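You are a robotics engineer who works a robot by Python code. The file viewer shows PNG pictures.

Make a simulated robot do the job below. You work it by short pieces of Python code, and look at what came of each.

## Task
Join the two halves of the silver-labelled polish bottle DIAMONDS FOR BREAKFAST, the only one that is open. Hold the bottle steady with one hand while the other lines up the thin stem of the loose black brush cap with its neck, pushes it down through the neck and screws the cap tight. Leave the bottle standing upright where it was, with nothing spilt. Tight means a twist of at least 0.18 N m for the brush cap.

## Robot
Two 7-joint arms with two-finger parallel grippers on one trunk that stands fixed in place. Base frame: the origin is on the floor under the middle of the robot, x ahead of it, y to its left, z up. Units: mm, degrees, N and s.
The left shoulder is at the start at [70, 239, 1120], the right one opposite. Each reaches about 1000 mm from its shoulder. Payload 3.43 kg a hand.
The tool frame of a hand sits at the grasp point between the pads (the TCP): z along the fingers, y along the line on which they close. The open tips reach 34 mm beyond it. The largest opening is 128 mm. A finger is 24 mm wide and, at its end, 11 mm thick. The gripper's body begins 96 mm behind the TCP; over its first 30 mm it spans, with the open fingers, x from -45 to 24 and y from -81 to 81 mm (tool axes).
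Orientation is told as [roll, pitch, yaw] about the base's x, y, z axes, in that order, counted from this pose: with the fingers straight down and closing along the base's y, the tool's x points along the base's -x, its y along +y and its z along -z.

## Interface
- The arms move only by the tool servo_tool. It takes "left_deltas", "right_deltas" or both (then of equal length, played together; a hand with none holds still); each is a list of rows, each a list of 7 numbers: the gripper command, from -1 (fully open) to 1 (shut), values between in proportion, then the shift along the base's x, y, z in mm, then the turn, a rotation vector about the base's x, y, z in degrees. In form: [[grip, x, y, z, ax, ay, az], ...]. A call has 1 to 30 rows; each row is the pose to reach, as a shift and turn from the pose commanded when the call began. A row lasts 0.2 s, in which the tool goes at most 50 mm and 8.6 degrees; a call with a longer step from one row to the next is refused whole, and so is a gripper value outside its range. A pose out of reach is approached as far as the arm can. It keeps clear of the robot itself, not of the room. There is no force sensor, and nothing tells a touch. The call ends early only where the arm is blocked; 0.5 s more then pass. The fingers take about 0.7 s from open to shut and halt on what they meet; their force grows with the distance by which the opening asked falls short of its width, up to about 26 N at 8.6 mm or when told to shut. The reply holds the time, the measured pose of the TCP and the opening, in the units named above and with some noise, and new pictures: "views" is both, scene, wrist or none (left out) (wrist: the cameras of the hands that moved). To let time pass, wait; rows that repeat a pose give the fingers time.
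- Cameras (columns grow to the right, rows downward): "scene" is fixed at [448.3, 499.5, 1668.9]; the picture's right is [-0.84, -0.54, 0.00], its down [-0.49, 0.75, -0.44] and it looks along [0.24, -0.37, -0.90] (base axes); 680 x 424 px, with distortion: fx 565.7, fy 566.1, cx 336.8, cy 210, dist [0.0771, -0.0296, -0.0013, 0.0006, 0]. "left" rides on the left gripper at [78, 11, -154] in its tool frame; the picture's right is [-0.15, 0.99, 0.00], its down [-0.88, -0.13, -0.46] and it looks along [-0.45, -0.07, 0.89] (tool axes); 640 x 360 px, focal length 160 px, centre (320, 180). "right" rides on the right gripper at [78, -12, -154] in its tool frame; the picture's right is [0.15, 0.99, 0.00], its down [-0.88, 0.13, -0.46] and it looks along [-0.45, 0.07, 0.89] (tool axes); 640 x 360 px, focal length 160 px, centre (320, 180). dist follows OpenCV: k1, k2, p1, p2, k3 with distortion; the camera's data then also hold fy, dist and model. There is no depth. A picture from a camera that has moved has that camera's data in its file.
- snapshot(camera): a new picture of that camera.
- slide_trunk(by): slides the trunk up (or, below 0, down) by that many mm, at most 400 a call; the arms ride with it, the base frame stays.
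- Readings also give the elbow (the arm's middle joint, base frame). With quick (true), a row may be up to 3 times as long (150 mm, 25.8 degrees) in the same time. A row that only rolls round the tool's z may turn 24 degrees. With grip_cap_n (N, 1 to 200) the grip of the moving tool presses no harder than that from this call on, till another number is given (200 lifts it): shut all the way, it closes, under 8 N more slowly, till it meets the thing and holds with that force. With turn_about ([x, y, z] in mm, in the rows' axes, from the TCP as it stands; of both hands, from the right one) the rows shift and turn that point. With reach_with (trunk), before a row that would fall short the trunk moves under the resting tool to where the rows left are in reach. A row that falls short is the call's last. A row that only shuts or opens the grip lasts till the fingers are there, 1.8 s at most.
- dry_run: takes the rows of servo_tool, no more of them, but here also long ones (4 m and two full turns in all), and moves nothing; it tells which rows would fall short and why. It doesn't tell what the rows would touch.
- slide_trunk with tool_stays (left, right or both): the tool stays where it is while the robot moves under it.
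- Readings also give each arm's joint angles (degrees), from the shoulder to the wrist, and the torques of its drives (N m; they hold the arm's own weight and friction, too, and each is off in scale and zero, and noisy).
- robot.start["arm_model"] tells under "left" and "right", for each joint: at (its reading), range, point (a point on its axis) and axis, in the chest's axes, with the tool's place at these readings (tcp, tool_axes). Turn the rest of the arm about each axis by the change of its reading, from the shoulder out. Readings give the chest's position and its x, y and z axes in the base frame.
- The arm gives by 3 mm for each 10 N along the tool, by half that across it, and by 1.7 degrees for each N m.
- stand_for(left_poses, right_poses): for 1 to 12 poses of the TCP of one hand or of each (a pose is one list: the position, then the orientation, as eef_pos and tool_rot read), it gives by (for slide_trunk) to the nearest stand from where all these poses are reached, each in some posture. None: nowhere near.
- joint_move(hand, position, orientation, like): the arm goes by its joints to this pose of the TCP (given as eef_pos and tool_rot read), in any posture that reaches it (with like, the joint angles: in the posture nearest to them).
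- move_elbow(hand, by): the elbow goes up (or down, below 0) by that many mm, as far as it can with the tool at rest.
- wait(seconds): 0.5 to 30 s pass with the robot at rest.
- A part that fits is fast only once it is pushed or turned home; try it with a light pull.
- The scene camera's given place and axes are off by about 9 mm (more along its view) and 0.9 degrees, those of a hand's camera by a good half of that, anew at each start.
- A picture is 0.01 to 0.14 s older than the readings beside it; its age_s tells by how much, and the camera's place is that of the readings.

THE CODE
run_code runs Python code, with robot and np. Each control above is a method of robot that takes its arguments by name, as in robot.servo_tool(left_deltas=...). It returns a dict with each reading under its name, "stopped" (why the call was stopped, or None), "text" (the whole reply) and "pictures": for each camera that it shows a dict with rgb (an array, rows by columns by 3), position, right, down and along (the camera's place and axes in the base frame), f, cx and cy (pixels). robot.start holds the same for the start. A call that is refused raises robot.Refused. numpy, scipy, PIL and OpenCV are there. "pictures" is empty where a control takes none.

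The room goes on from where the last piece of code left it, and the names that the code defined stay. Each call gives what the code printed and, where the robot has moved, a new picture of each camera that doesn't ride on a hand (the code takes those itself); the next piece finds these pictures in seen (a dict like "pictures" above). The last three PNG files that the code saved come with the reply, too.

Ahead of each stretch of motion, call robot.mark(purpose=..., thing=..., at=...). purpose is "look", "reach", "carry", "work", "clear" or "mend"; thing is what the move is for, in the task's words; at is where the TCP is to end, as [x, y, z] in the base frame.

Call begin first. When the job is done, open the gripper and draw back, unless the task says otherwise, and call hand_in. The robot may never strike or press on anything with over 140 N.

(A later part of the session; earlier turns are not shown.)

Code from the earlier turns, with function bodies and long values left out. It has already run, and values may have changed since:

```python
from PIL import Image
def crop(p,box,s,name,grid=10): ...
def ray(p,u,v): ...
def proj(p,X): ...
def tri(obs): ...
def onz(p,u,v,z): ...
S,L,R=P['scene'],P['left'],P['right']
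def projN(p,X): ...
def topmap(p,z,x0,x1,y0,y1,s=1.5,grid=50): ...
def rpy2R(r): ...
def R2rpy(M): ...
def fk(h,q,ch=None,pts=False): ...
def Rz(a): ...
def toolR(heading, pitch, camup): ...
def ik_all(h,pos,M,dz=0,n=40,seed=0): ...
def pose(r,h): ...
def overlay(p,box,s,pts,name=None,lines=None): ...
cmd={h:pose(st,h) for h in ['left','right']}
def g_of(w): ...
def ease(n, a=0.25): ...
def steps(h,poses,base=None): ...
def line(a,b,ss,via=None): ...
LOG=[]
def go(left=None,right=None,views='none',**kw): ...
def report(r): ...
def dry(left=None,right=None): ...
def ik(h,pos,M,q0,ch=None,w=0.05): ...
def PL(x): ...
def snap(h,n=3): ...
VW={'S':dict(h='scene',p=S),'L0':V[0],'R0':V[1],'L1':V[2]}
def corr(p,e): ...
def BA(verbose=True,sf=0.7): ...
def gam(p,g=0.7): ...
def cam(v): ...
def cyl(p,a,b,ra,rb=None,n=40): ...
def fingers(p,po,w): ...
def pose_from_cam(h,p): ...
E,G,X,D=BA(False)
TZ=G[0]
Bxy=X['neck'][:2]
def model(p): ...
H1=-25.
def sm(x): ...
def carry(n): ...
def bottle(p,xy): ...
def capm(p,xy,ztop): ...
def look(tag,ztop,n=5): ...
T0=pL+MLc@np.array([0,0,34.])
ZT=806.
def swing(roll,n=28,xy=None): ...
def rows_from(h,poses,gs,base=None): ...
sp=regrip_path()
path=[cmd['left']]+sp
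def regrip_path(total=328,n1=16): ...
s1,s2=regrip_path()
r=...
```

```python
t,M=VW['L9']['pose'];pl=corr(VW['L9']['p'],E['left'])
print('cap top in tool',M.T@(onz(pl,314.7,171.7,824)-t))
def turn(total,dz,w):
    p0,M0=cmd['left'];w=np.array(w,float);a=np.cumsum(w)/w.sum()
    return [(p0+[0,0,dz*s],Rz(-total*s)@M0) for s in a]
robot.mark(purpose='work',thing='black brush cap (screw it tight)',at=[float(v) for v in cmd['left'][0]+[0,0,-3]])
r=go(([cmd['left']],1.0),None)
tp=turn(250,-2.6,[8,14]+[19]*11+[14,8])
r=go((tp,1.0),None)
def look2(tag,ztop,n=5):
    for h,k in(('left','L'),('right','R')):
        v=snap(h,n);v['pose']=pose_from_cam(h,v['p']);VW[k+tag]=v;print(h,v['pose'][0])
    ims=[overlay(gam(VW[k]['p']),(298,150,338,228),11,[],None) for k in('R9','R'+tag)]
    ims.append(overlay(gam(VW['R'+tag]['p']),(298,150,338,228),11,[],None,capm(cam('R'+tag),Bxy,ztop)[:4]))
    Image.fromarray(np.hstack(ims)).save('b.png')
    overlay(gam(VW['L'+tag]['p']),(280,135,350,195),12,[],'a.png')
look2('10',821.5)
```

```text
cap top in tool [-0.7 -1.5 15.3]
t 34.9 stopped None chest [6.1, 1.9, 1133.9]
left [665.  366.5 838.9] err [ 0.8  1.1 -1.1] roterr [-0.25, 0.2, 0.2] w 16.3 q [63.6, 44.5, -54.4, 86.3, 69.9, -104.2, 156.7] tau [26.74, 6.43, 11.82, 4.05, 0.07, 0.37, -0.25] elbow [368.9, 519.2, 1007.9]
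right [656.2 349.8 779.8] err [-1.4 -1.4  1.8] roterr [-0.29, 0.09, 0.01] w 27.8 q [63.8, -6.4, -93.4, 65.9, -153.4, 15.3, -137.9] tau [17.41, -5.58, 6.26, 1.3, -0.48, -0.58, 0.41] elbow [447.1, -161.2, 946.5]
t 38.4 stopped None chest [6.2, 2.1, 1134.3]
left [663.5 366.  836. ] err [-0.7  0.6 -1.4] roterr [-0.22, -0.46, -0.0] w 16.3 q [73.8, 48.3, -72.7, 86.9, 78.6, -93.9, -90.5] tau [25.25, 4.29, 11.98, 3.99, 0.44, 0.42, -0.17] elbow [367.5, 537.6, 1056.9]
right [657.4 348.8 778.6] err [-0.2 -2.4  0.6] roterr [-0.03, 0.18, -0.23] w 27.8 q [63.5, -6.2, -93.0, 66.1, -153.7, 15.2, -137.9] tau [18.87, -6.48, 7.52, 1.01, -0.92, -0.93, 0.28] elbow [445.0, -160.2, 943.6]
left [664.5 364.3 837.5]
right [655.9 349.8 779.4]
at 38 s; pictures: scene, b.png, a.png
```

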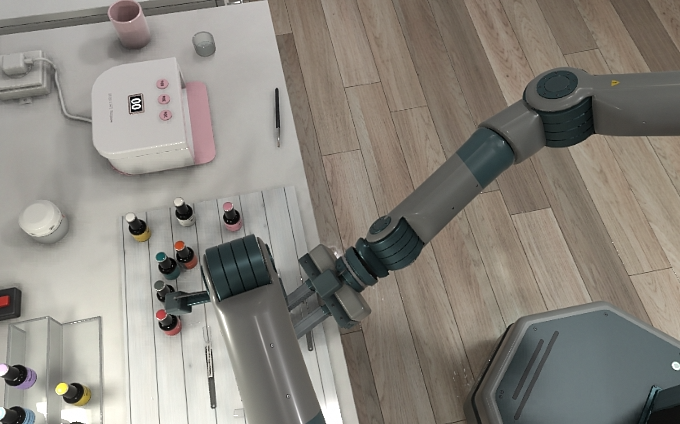

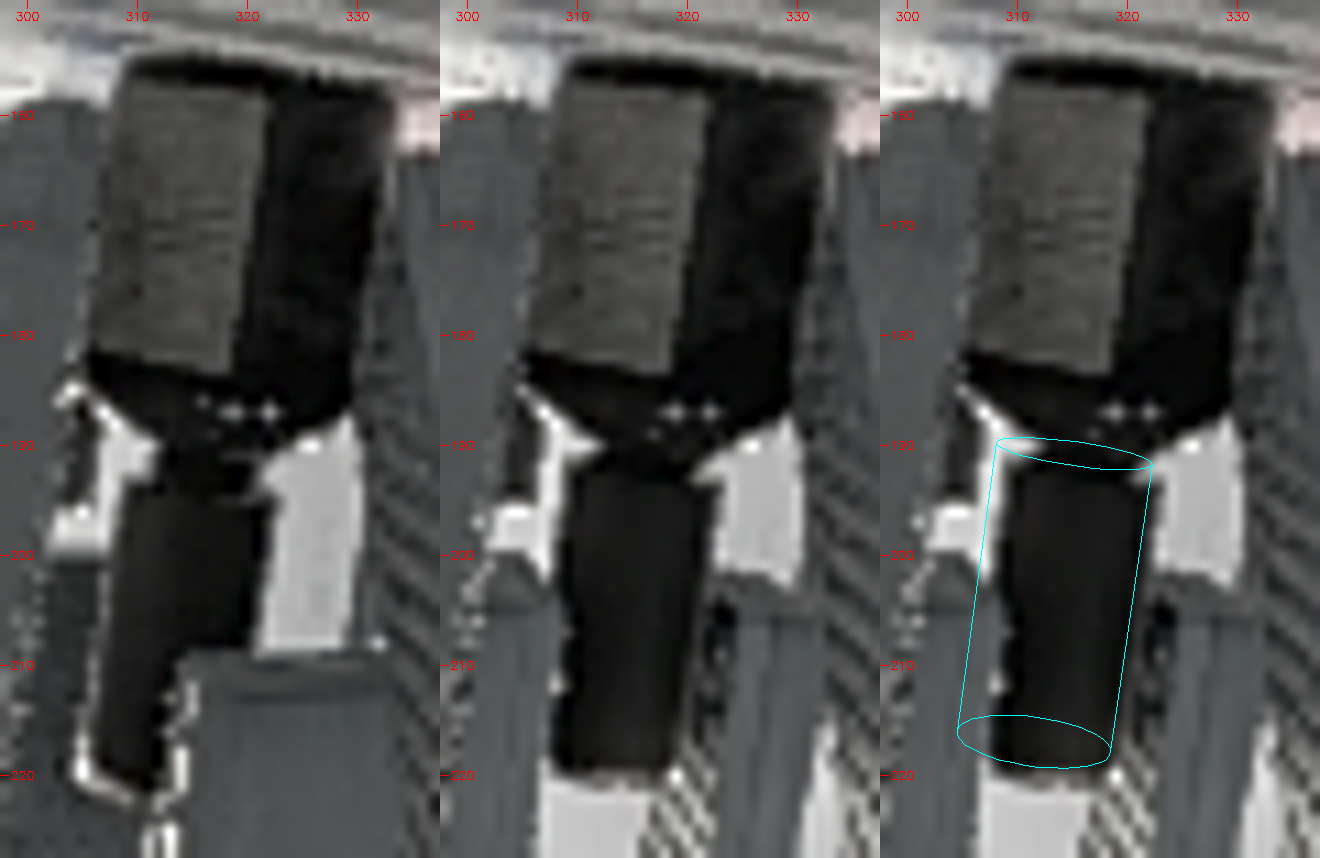

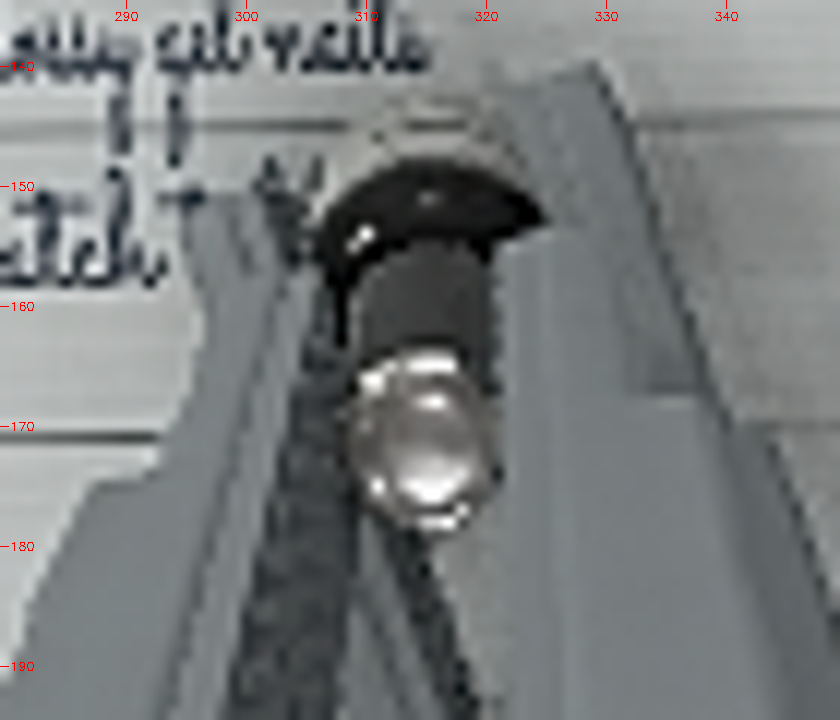

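```python
def turn(total,d,w):
    p0,M0=cmd['left'];w=np.array(w,float);a=np.cumsum(w)/w.sum()
    return [(p0+np.array(d)*s,Rz(-total*s)@M0) for s in a]
tp=turn(76,[-0.8,0.5,-0.2],[8,14,16,16,13,9])
r=dry((tp,1.0))
r=go((tp,1.0),None)
look2('11',821.3)
```

```text
every row is in reach
t 40.0 stopped None chest [5.2, 1.8, 1133.3]
left [664.2 366.4 836.7] err [ 0.8  0.5 -0.5] roterr [-0.12, -0.28, 0.0] w 16.3 q [76.1, 48.8, -76.4, 86.9, 80.4, -92.0, -166.2] tau [25.54, 4.71, 12.39, 3.19, 0.49, 0.01, -0.21] elbow [368.7, 540.5, 1066.8]
right [656.9 348.9 779. ] err [-0.7 -2.3  1. ] roterr [0.06, -0.11, 0.01] w 27.8 q [63.5, -6.3, -93.0, 66.1, -153.8, 15.3, -137.9] tau [17.85, -5.11, 6.78, 0.84, -0.72, -0.44, 0.56] elbow [448.1, -158.5, 946.8]
left [662.8 364.7 837.7]
right [655.3 351.4 780.9]
at 40 s; pictures: scene, b.png, a.png
```

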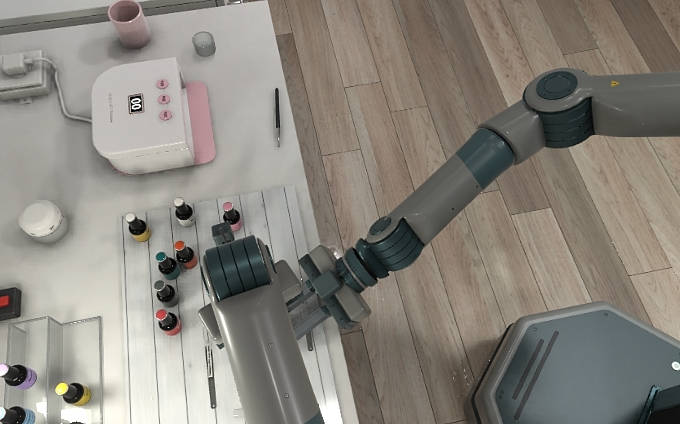

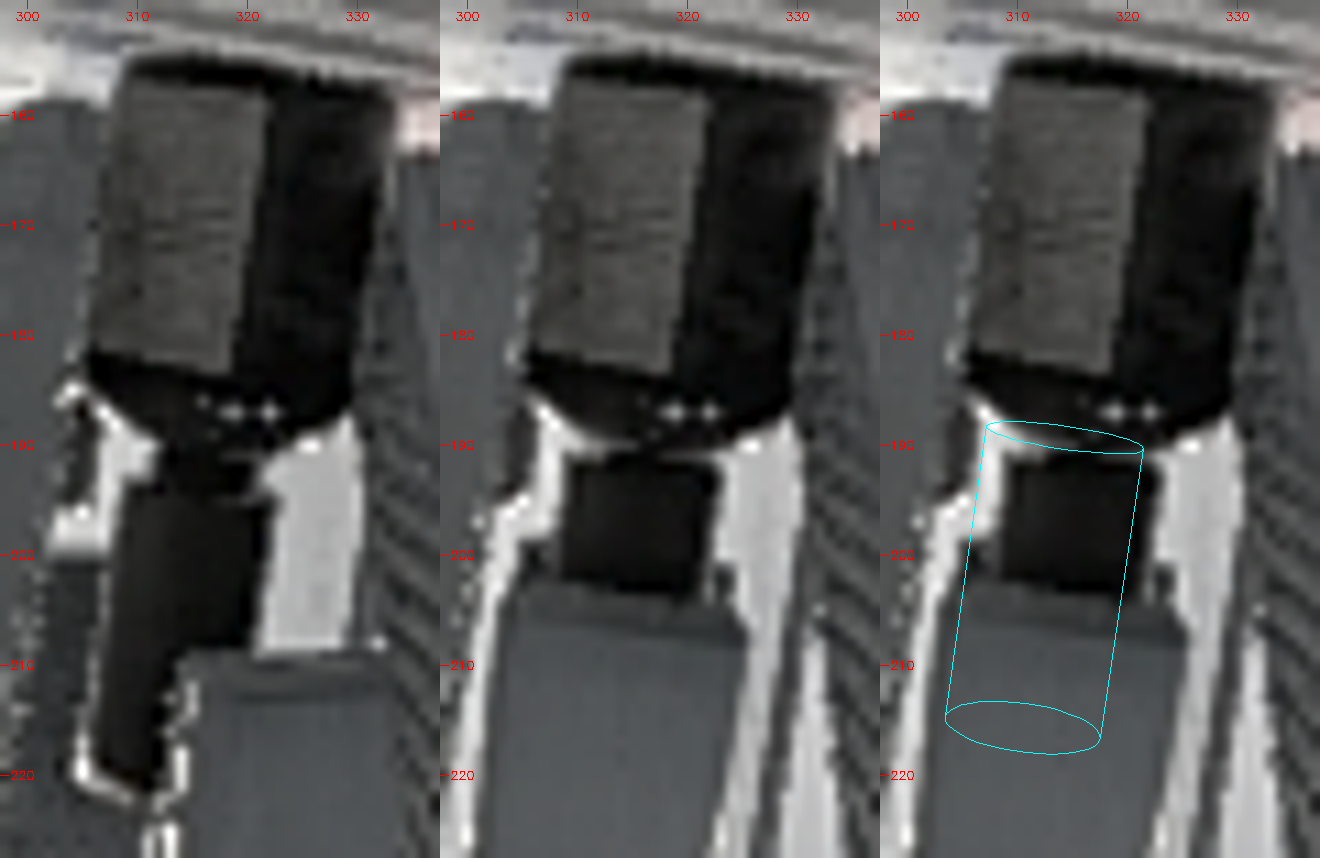

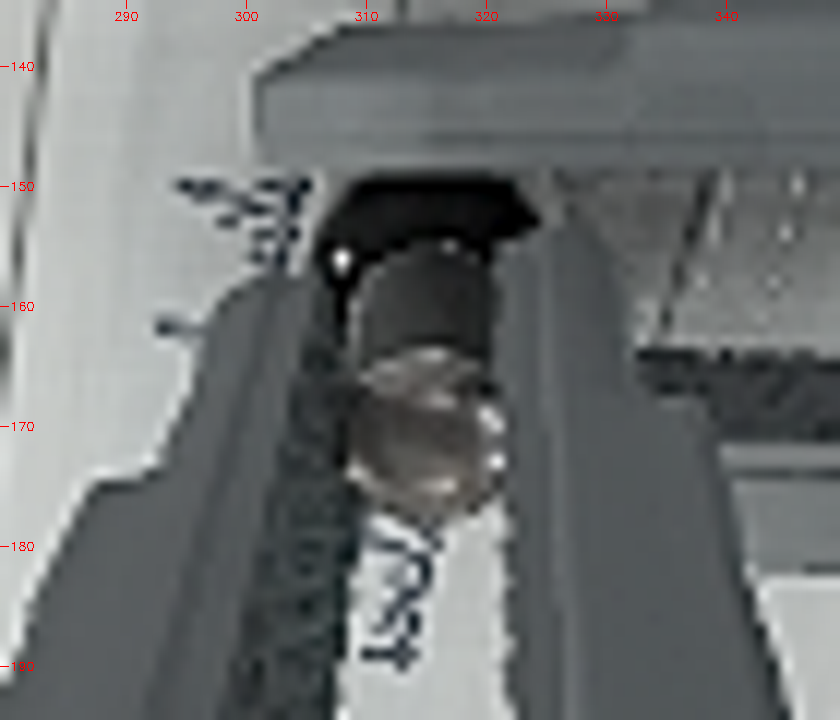

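```python
r=go(([cmd['left']]+turn(-190,[0,0,0],[14,22,23,23,23,23,23,22,17]),g_of(27)),None)
r=go(([cmd['left']],1.0),None)
r=go((turn(80,[0,0,-0.6],[8,13,15,15,13,10,6]),1.0),None)
look2('12',820.8)
```

```text
t 42.8 stopped None chest [6.0, 1.7, 1136.7]
left [663.4 366.5 837. ] err [-0.   0.6 -0.2] roterr [-0.1, 0.02, 0.1] w 27.3 q [69.9, 47.3, -66.6, 86.6, 75.8, -97.1, 22.6] tau [27.33, 5.21, 12.87, 3.65, 0.08, 0.52, -0.16] elbow [368.1, 533.3, 1039.4]
right [657.1 350.6 778.7] err [-0.5 -0.6  0.7] roterr [-0.2, 0.05, -0.29] w 27.8 q [63.3, -6.4, -93.1, 65.6, -153.9, 14.9, -138.0] tau [17.32, -5.88, 6.02, 0.83, -0.65, -0.82, 0.37] elbow [445.2, -160.2, 944.8]
t 43.8 stopped None chest [6.1, 1.8, 1136.6]
left [663.5 366.1 835.2] err [ 0.1  0.2 -2. ] roterr [-0.17, 0.14, 0.2] w 16.7 q [69.9, 47.3, -66.7, 86.4, 75.9, -97.1, 22.5] tau [27.02, 6.24, 12.93, 3.83, 0.09, 0.51, -0.23] elbow [368.1, 533.3, 1039.4]
right [656.9 350.9 778.5] err [-0.7 -0.3  0.5] roterr [-0.2, 0.05, -0.19] w 27.8 q [63.3, -6.4, -93.0, 65.6, -153.9, 15.0, -138.0] tau [17.02, -5.1, 6.72, 2.23, -0.79, -0.92, 0.47] elbow [445.2, -160.2, 944.8]
t 45.7 stopped None chest [5.7, 2.7, 1130.4]
left [663.5 366.3 835.3] err [ 0.1  0.4 -1.3] roterr [0.29, -0.12, -0.1] w 16.7 q [73.9, 48.1, -72.5, 86.8, 78.4, -94.6, -56.5] tau [27.36, 4.18, 12.78, 3.58, 0.47, 0.02, -0.23] elbow [373.3, 537.3, 1053.0]
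right [657.1 349.9 780.2] err [-0.5 -1.3  2.2] roterr [-0.11, -0.24, -0.05] w 27.8 q [63.7, -6.1, -92.8, 66.6, -153.9, 15.6, -137.9] tau [17.65, -5.27, 5.6, 0.05, -0.33, -0.48, 0.66] elbow [448.4, -161.8, 941.0]
left [663.8 365.2 835.8]
right [657.2 349.9 781.1]
at 46 s; pictures: scene, b.png, a.png
```

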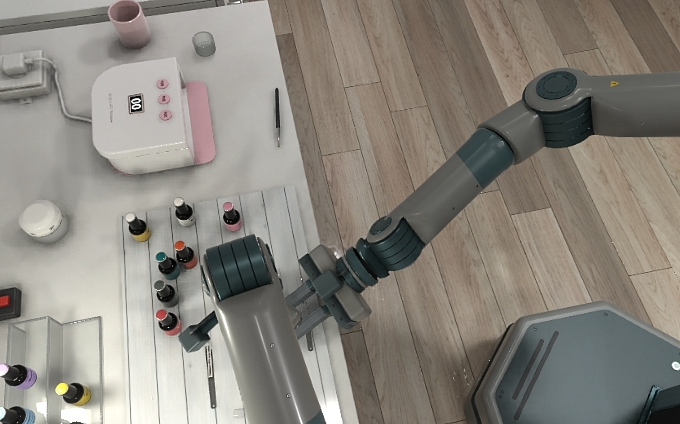

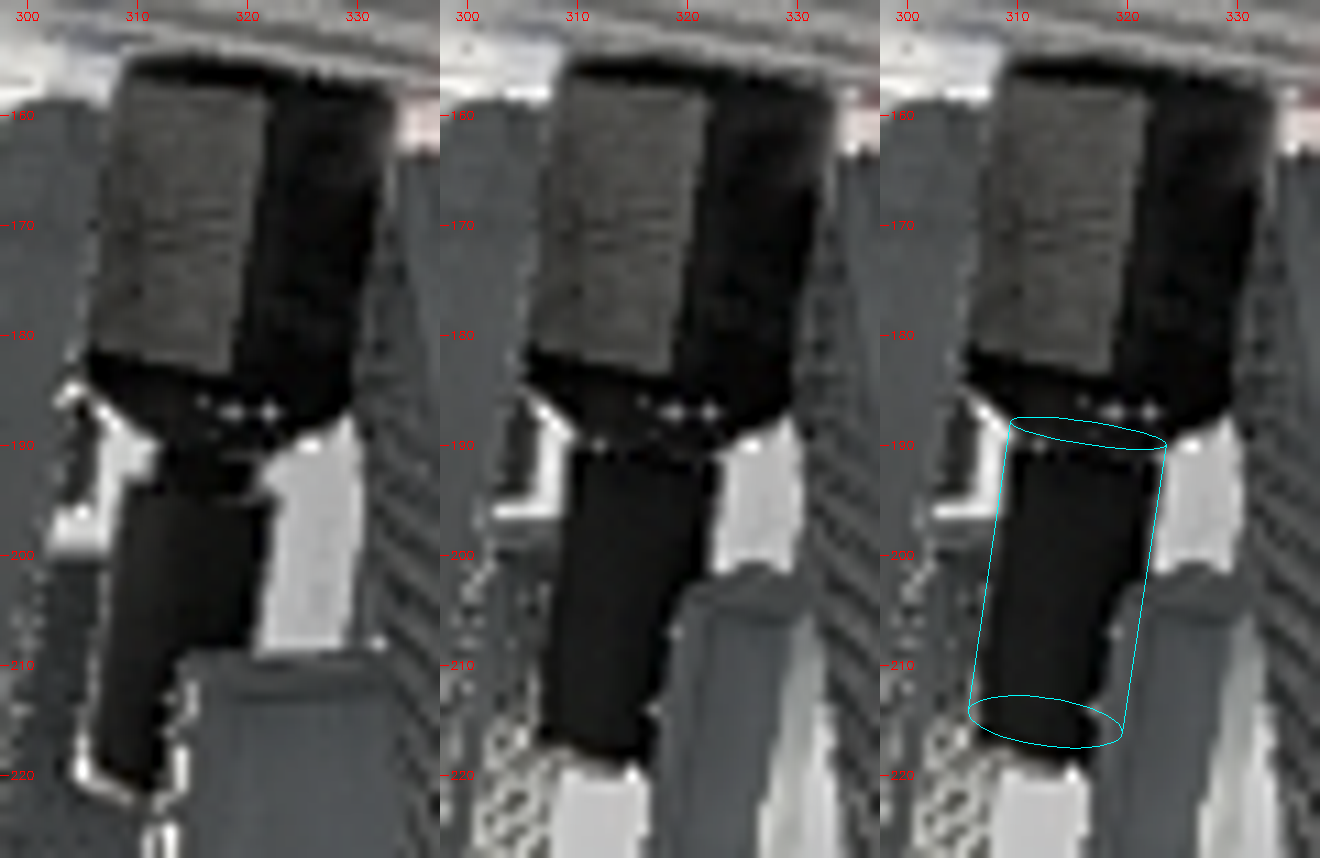

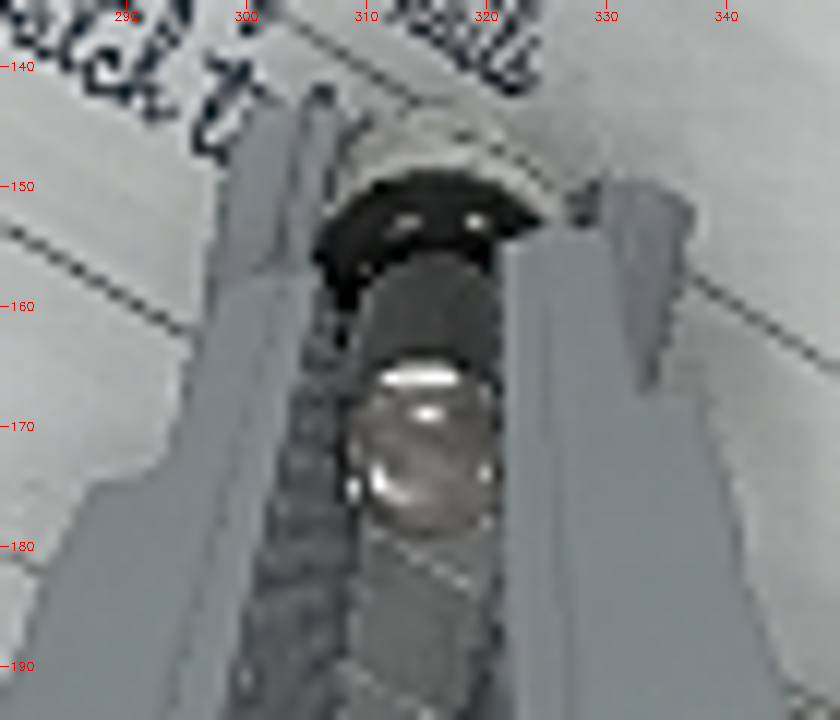

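```python
r=go((turn(50,[0,0,-0.2],[7,11,12,12,8]),1.0),None)
look2('13',820.6)
```

```text
t 47.2 stopped None chest [6.2, 2.6, 1135.7]
left [664.  366.8 834.5] err [ 0.6  0.9 -1.9] roterr [-0.16, -0.12, 0.3] w 16.7 q [74.5, 48.3, -74.3, 86.4, 79.3, -93.1, -106.3] tau [27.31, 5.07, 13.8, 3.5, 0.13, -0.24, -0.54] elbow [370.3, 537.7, 1062.0]
right [656.9 349.9 779. ] err [-0.7 -1.3  1. ] roterr [0.02, 0.03, -0.41] w 28.1 q [63.0, -6.4, -92.4, 65.9, -154.4, 15.6, -137.9] tau [17.39, -3.93, 5.76, 0.01, -0.57, -0.24, 0.26] elbow [445.2, -158.7, 942.3]
left [663.4 363.4 834.6]
right [656.5 350.1 779.8]
at 47 s; pictures: scene, b.png, a.png
```

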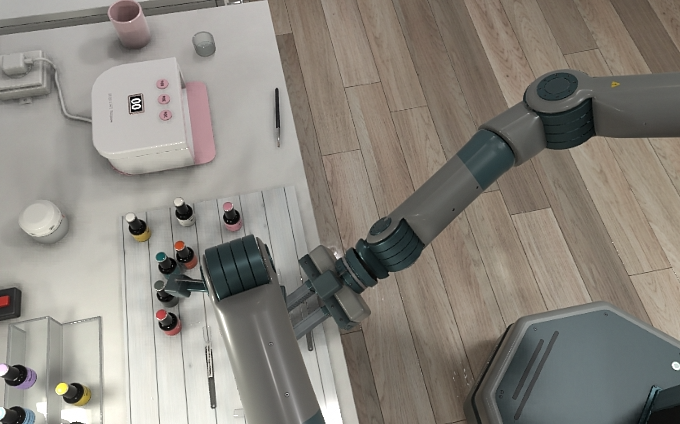

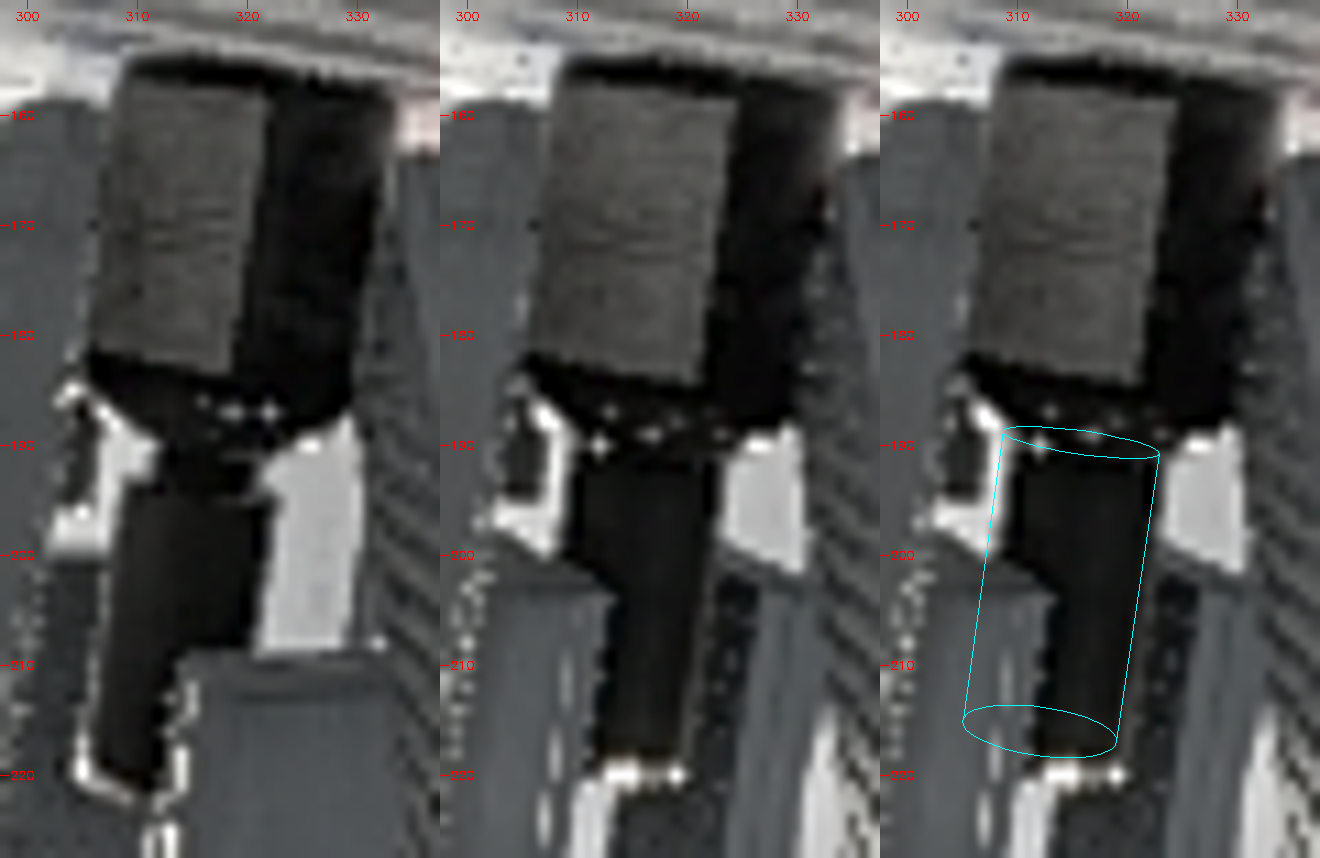

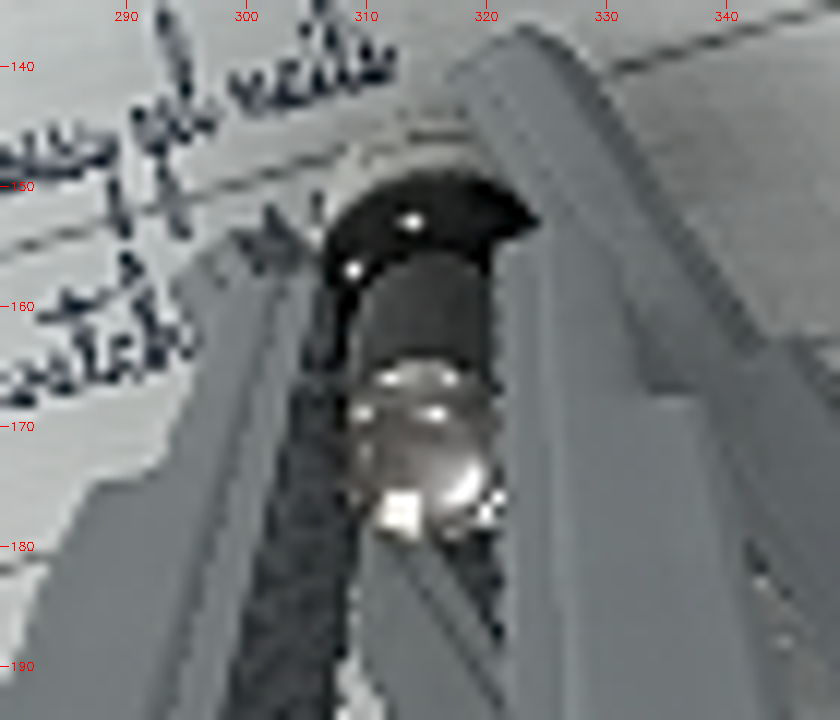

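```python
base=[x['left_joint torques'][6] for x in LOG[-10:-1]];print('resting',base,np.mean(base),np.std(base))
r=robot.wait(seconds=0.5);LOG.append(r);report(r)
```

```text
resting [-0.23, -0.22, -0.17, -0.25, -0.17, -0.21, -0.16, -0.23, -0.23] -0.20777777777777778 0.03083208205669246
t 47.7 stopped None chest [6.0, 2.6, 1135.7]
left [663.6 366.9 834.6] err [ 0.2  1.  -1.8] roterr [-0.24, -0.18, 0.3] w 16.7 q [74.4, 48.4, -74.2, 86.6, 79.3, -93.0, -106.2] tau [27.42, 6.38, 13.57, 3.26, 0.15, -0.39, -0.49] elbow [369.8, 540.7, 1061.0]
right [656.5 349.9 779.2] err [-1.1 -1.3  1.2] roterr [-0.03, -0.07, -0.49] w 27.7 q [63.0, -6.4, -92.5, 65.9, -154.4, 15.6, -137.9] tau [17.42, -2.97, 6.26, -0.44, -0.54, -0.15, 0.38] elbow [441.7, -161.2, 943.4]
at 48 s; pictures: scene
```

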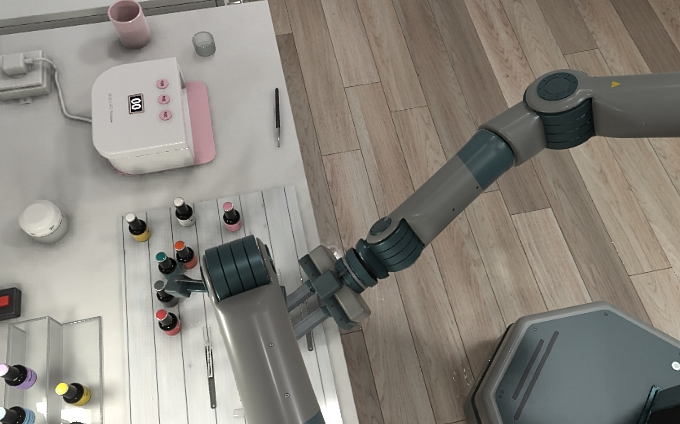

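```python
p0,M0=cmd['left'];Lend=(p0+[-25,15,125],M0)
lp=[cmd['left']]+line(cmd['left'],Lend,ease(7),via=p0+[0,0,80]);gl=[g_of(30)]+list(np.interp(range(7),[0,1,6],[g_of(30),g_of(36),-1]))
p0,M0=cmd['right'];Rend=(p0-125*M0[:,2]+[0,0,15],M0)
rp=[cmd['right']]+line(cmd['right'],Rend,ease(8));gr=[g_of(50)]+list(np.interp(range(8),[0,1,7],[g_of(52),g_of(58),-1]))
a=dry((lp,gl),None);b=dry(None,(rp,gr))
if 'every row' in a['text'] and 'every row' in b['text']:
    robot.mark(purpose='clear',thing='black brush cap',at=[float(v) for v in Lend[0]])
    r=go((lp,gl),None)
    robot.mark(purpose='clear',thing='silver-labelled polish bottle',at=[float(v) for v in Rend[0]])
    r=go(None,(rp,gr))
    for h,k in(('left','L'),('right','R')):
        v=snap(h,5);v['pose']=pose_from_cam(h,v['p']);VW[k+'14']=v
    pr=cam('R14');u=projN(pr,np.r_[Bxy,785]).astype(int);box=(u[0]-40,u[1]-35,u[0]+40,u[1]+35)
    Image.fromarray(np.hstack([overlay(gam(VW['R14']['p']),box,9,[],None),overlay(gam(VW['R14']['p']),box,9,[],None,bottle(pr,Bxy)[:4]+capm(pr,Bxy,820.6)[:4])])).save('b.png')
    overlay(VW['L14']['p'],(0,0,640,360),2,projN(cam('L14'),np.array([X[k] for k in X if k[0]=='T']+[X['pen'],X['artend'],np.r_[Bxy,820.6]])),'a.png')
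    overlay(VW['R14']['p'],(0,0,640,360),2,[],'c.png')
```

```text
every row is in reach
every row is in reach
t 49.9 stopped None chest [5.8, 2.6, 1135.7]
left [638.6 381.3 961.2] err [ 0.2  0.4 -0.2] roterr [-0.24, -0.18, 0.1] w 127.9 q [83.2, 51.8, -69.3, 91.7, 85.9, -105.1, -104.3] tau [26.23, 1.91, 13.14, 2.18, 0.02, 0.38, -0.2] elbow [357.7, 557.5, 1112.1]
right [657.7 350.2 779.9] err [ 0.1 -1.   1.9] roterr [-0.11, 0.01, -0.19] w 27.7 q [63.4, -6.3, -93.0, 65.7, -153.8, 15.0, -138.0] tau [17.84, -6.14, 6.21, 1.45, -0.49, -0.64, 0.49] elbow [446.8, -160.3, 944.8]
t 52.5 stopped None chest [4.8, 2.8, 1136.0]
left [638.7 381.4 961. ] err [ 0.3  0.5 -0.4] roterr [-0.22, -0.04, 0.1] w 127.9 q [83.2, 51.8, -69.3, 91.5, 86.0, -105.1, -104.5] tau [26.06, 2.74, 13.03, 2.51, 0.0, 0.48, -0.2] elbow [358.6, 558.0, 1111.0]
right [607.7 246.  840.8] err [-0.9 -0.1  1. ] roterr [-0.13, 0.19, -0.12] w 127.6 q [63.8, 10.7, -88.1, 96.4, -157.1, 29.6, -134.9] tau [16.87, -2.89, 7.24, 1.64, -0.73, -0.71, 0.41] elbow [456.0, -287.5, 948.8]
at 53 s; pictures: scene, b.png, a.png, c.png
```

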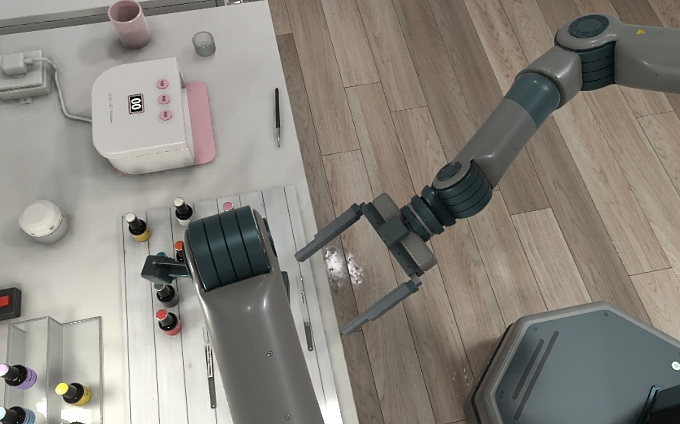

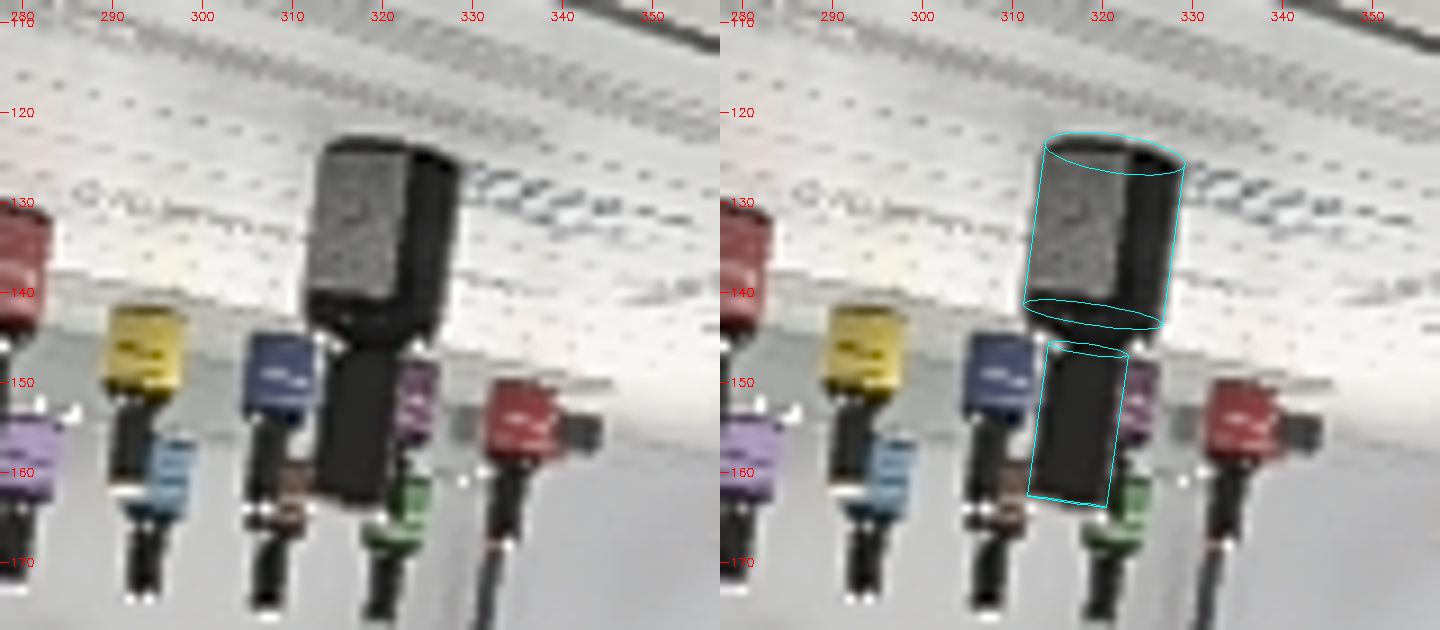

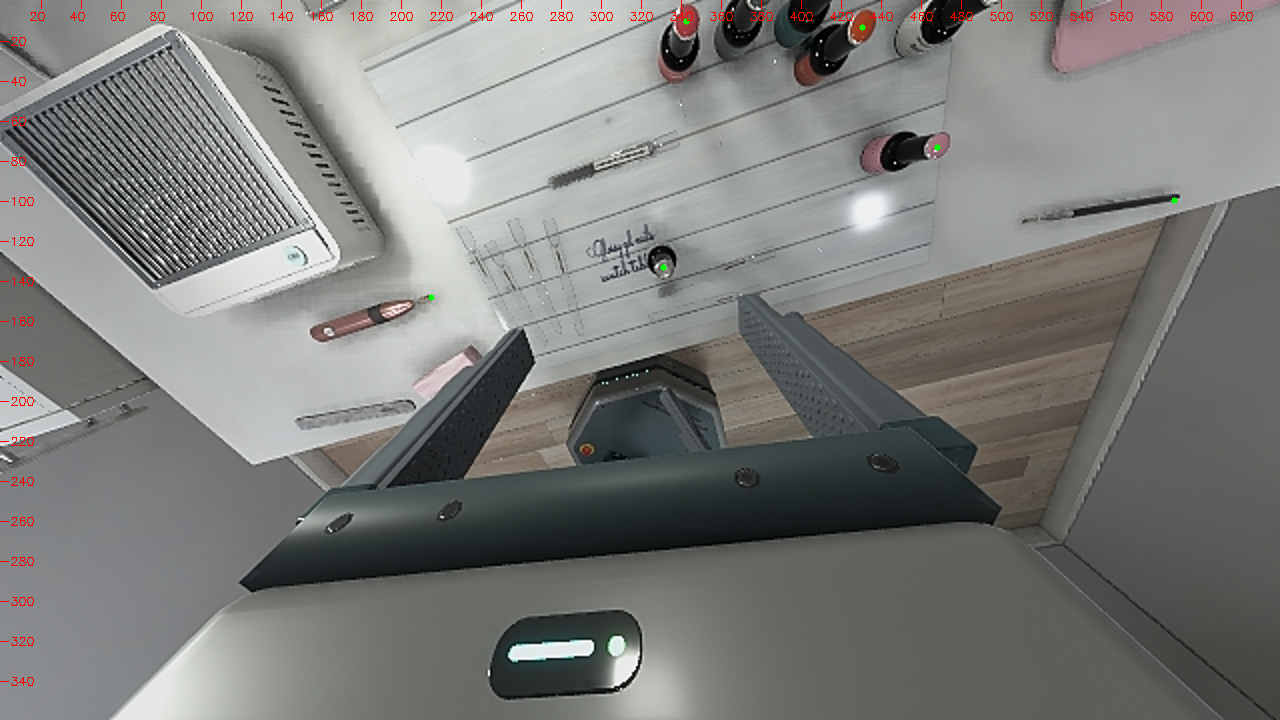

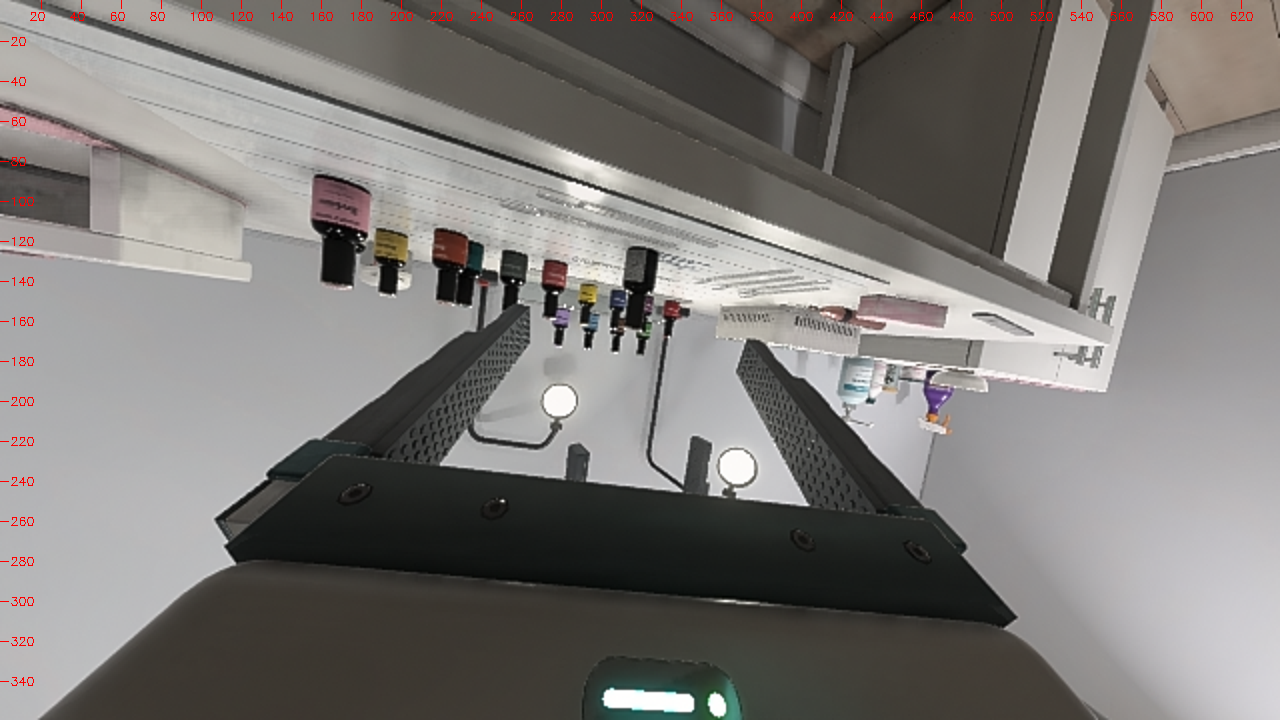

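```python
a=topmap(cam('L14'),TZ,580,760,280,460,3.5,None);b=topmap(corr(S,E['scene']+D['S']),TZ,580,760,280,460,3.5,None)
Image.fromarray(np.hstack([a,b])).save('a.png')
print(onz(cam('L14'),333,143,TZ),proj(cam('R14'),onz(cam('L14'),333,143,TZ)),cam('L14')['position'])
overlay(VW['R14']['p'],(270,90,390,170),10,[],'b.png');
```

```text
[637.7 339.8 750.6] [330.9 120.5] [ 706.9  411.2 1109.5]
at 53 s; pictures: a.png, b.png
```

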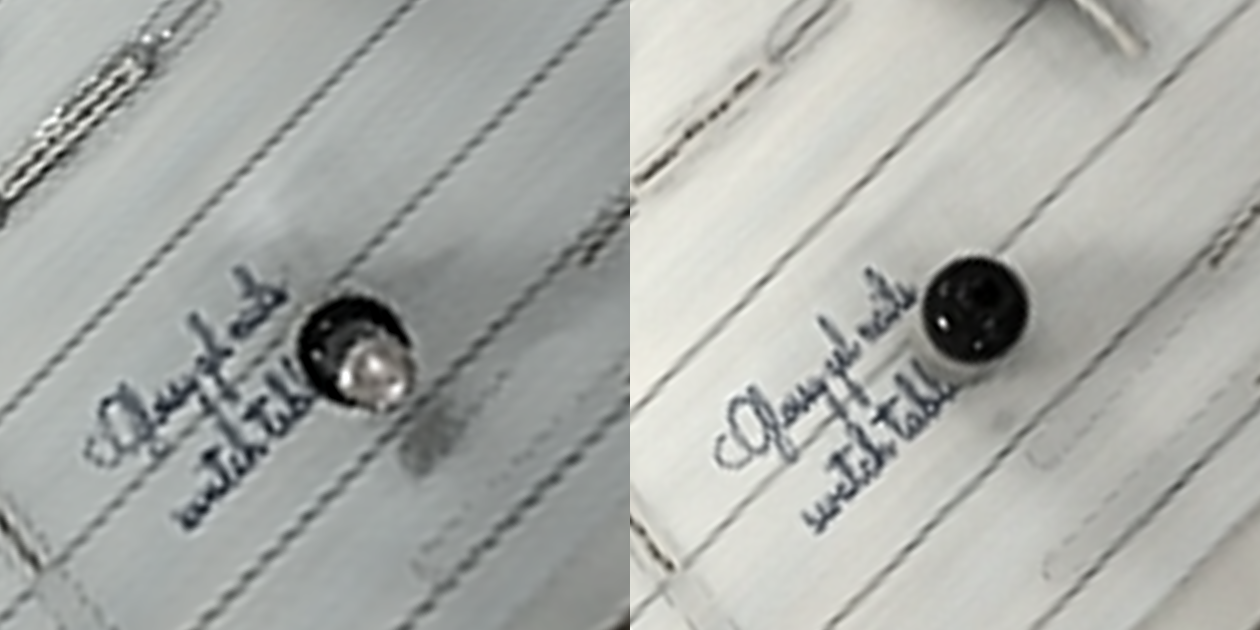

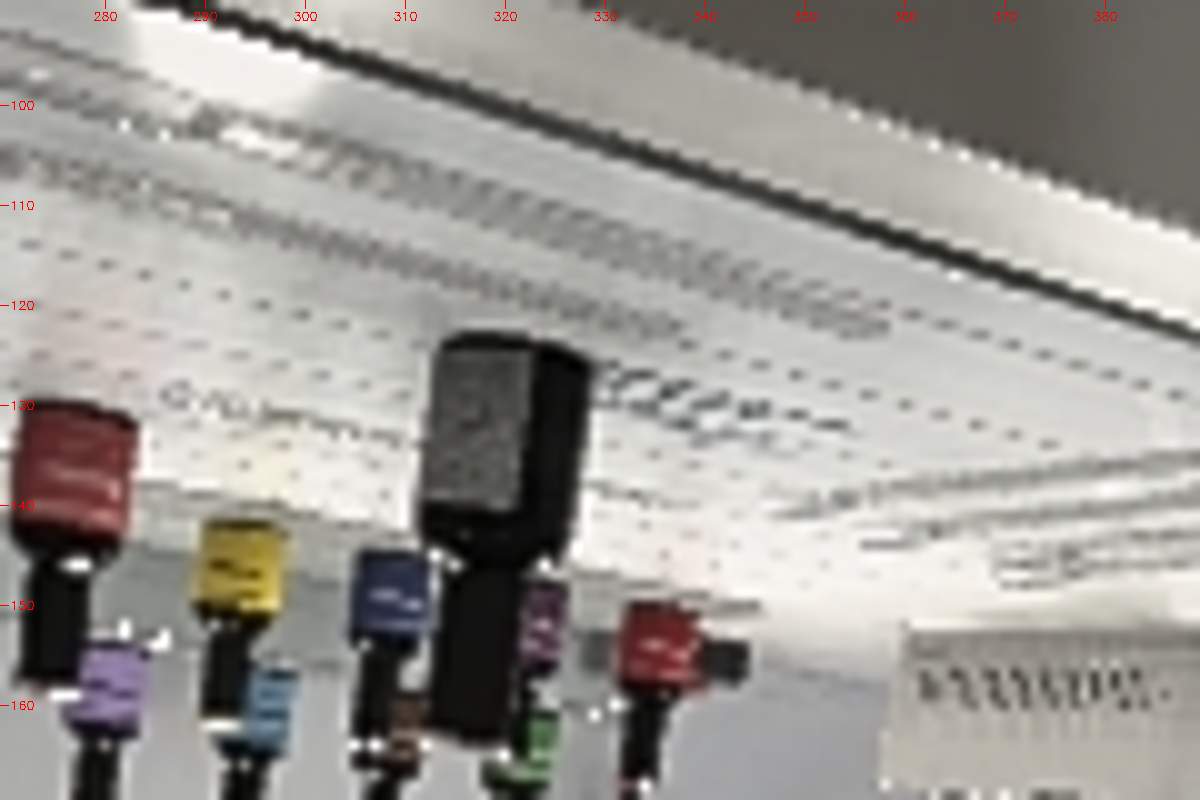

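Request:
hand_in()

```text
Handed in.
```

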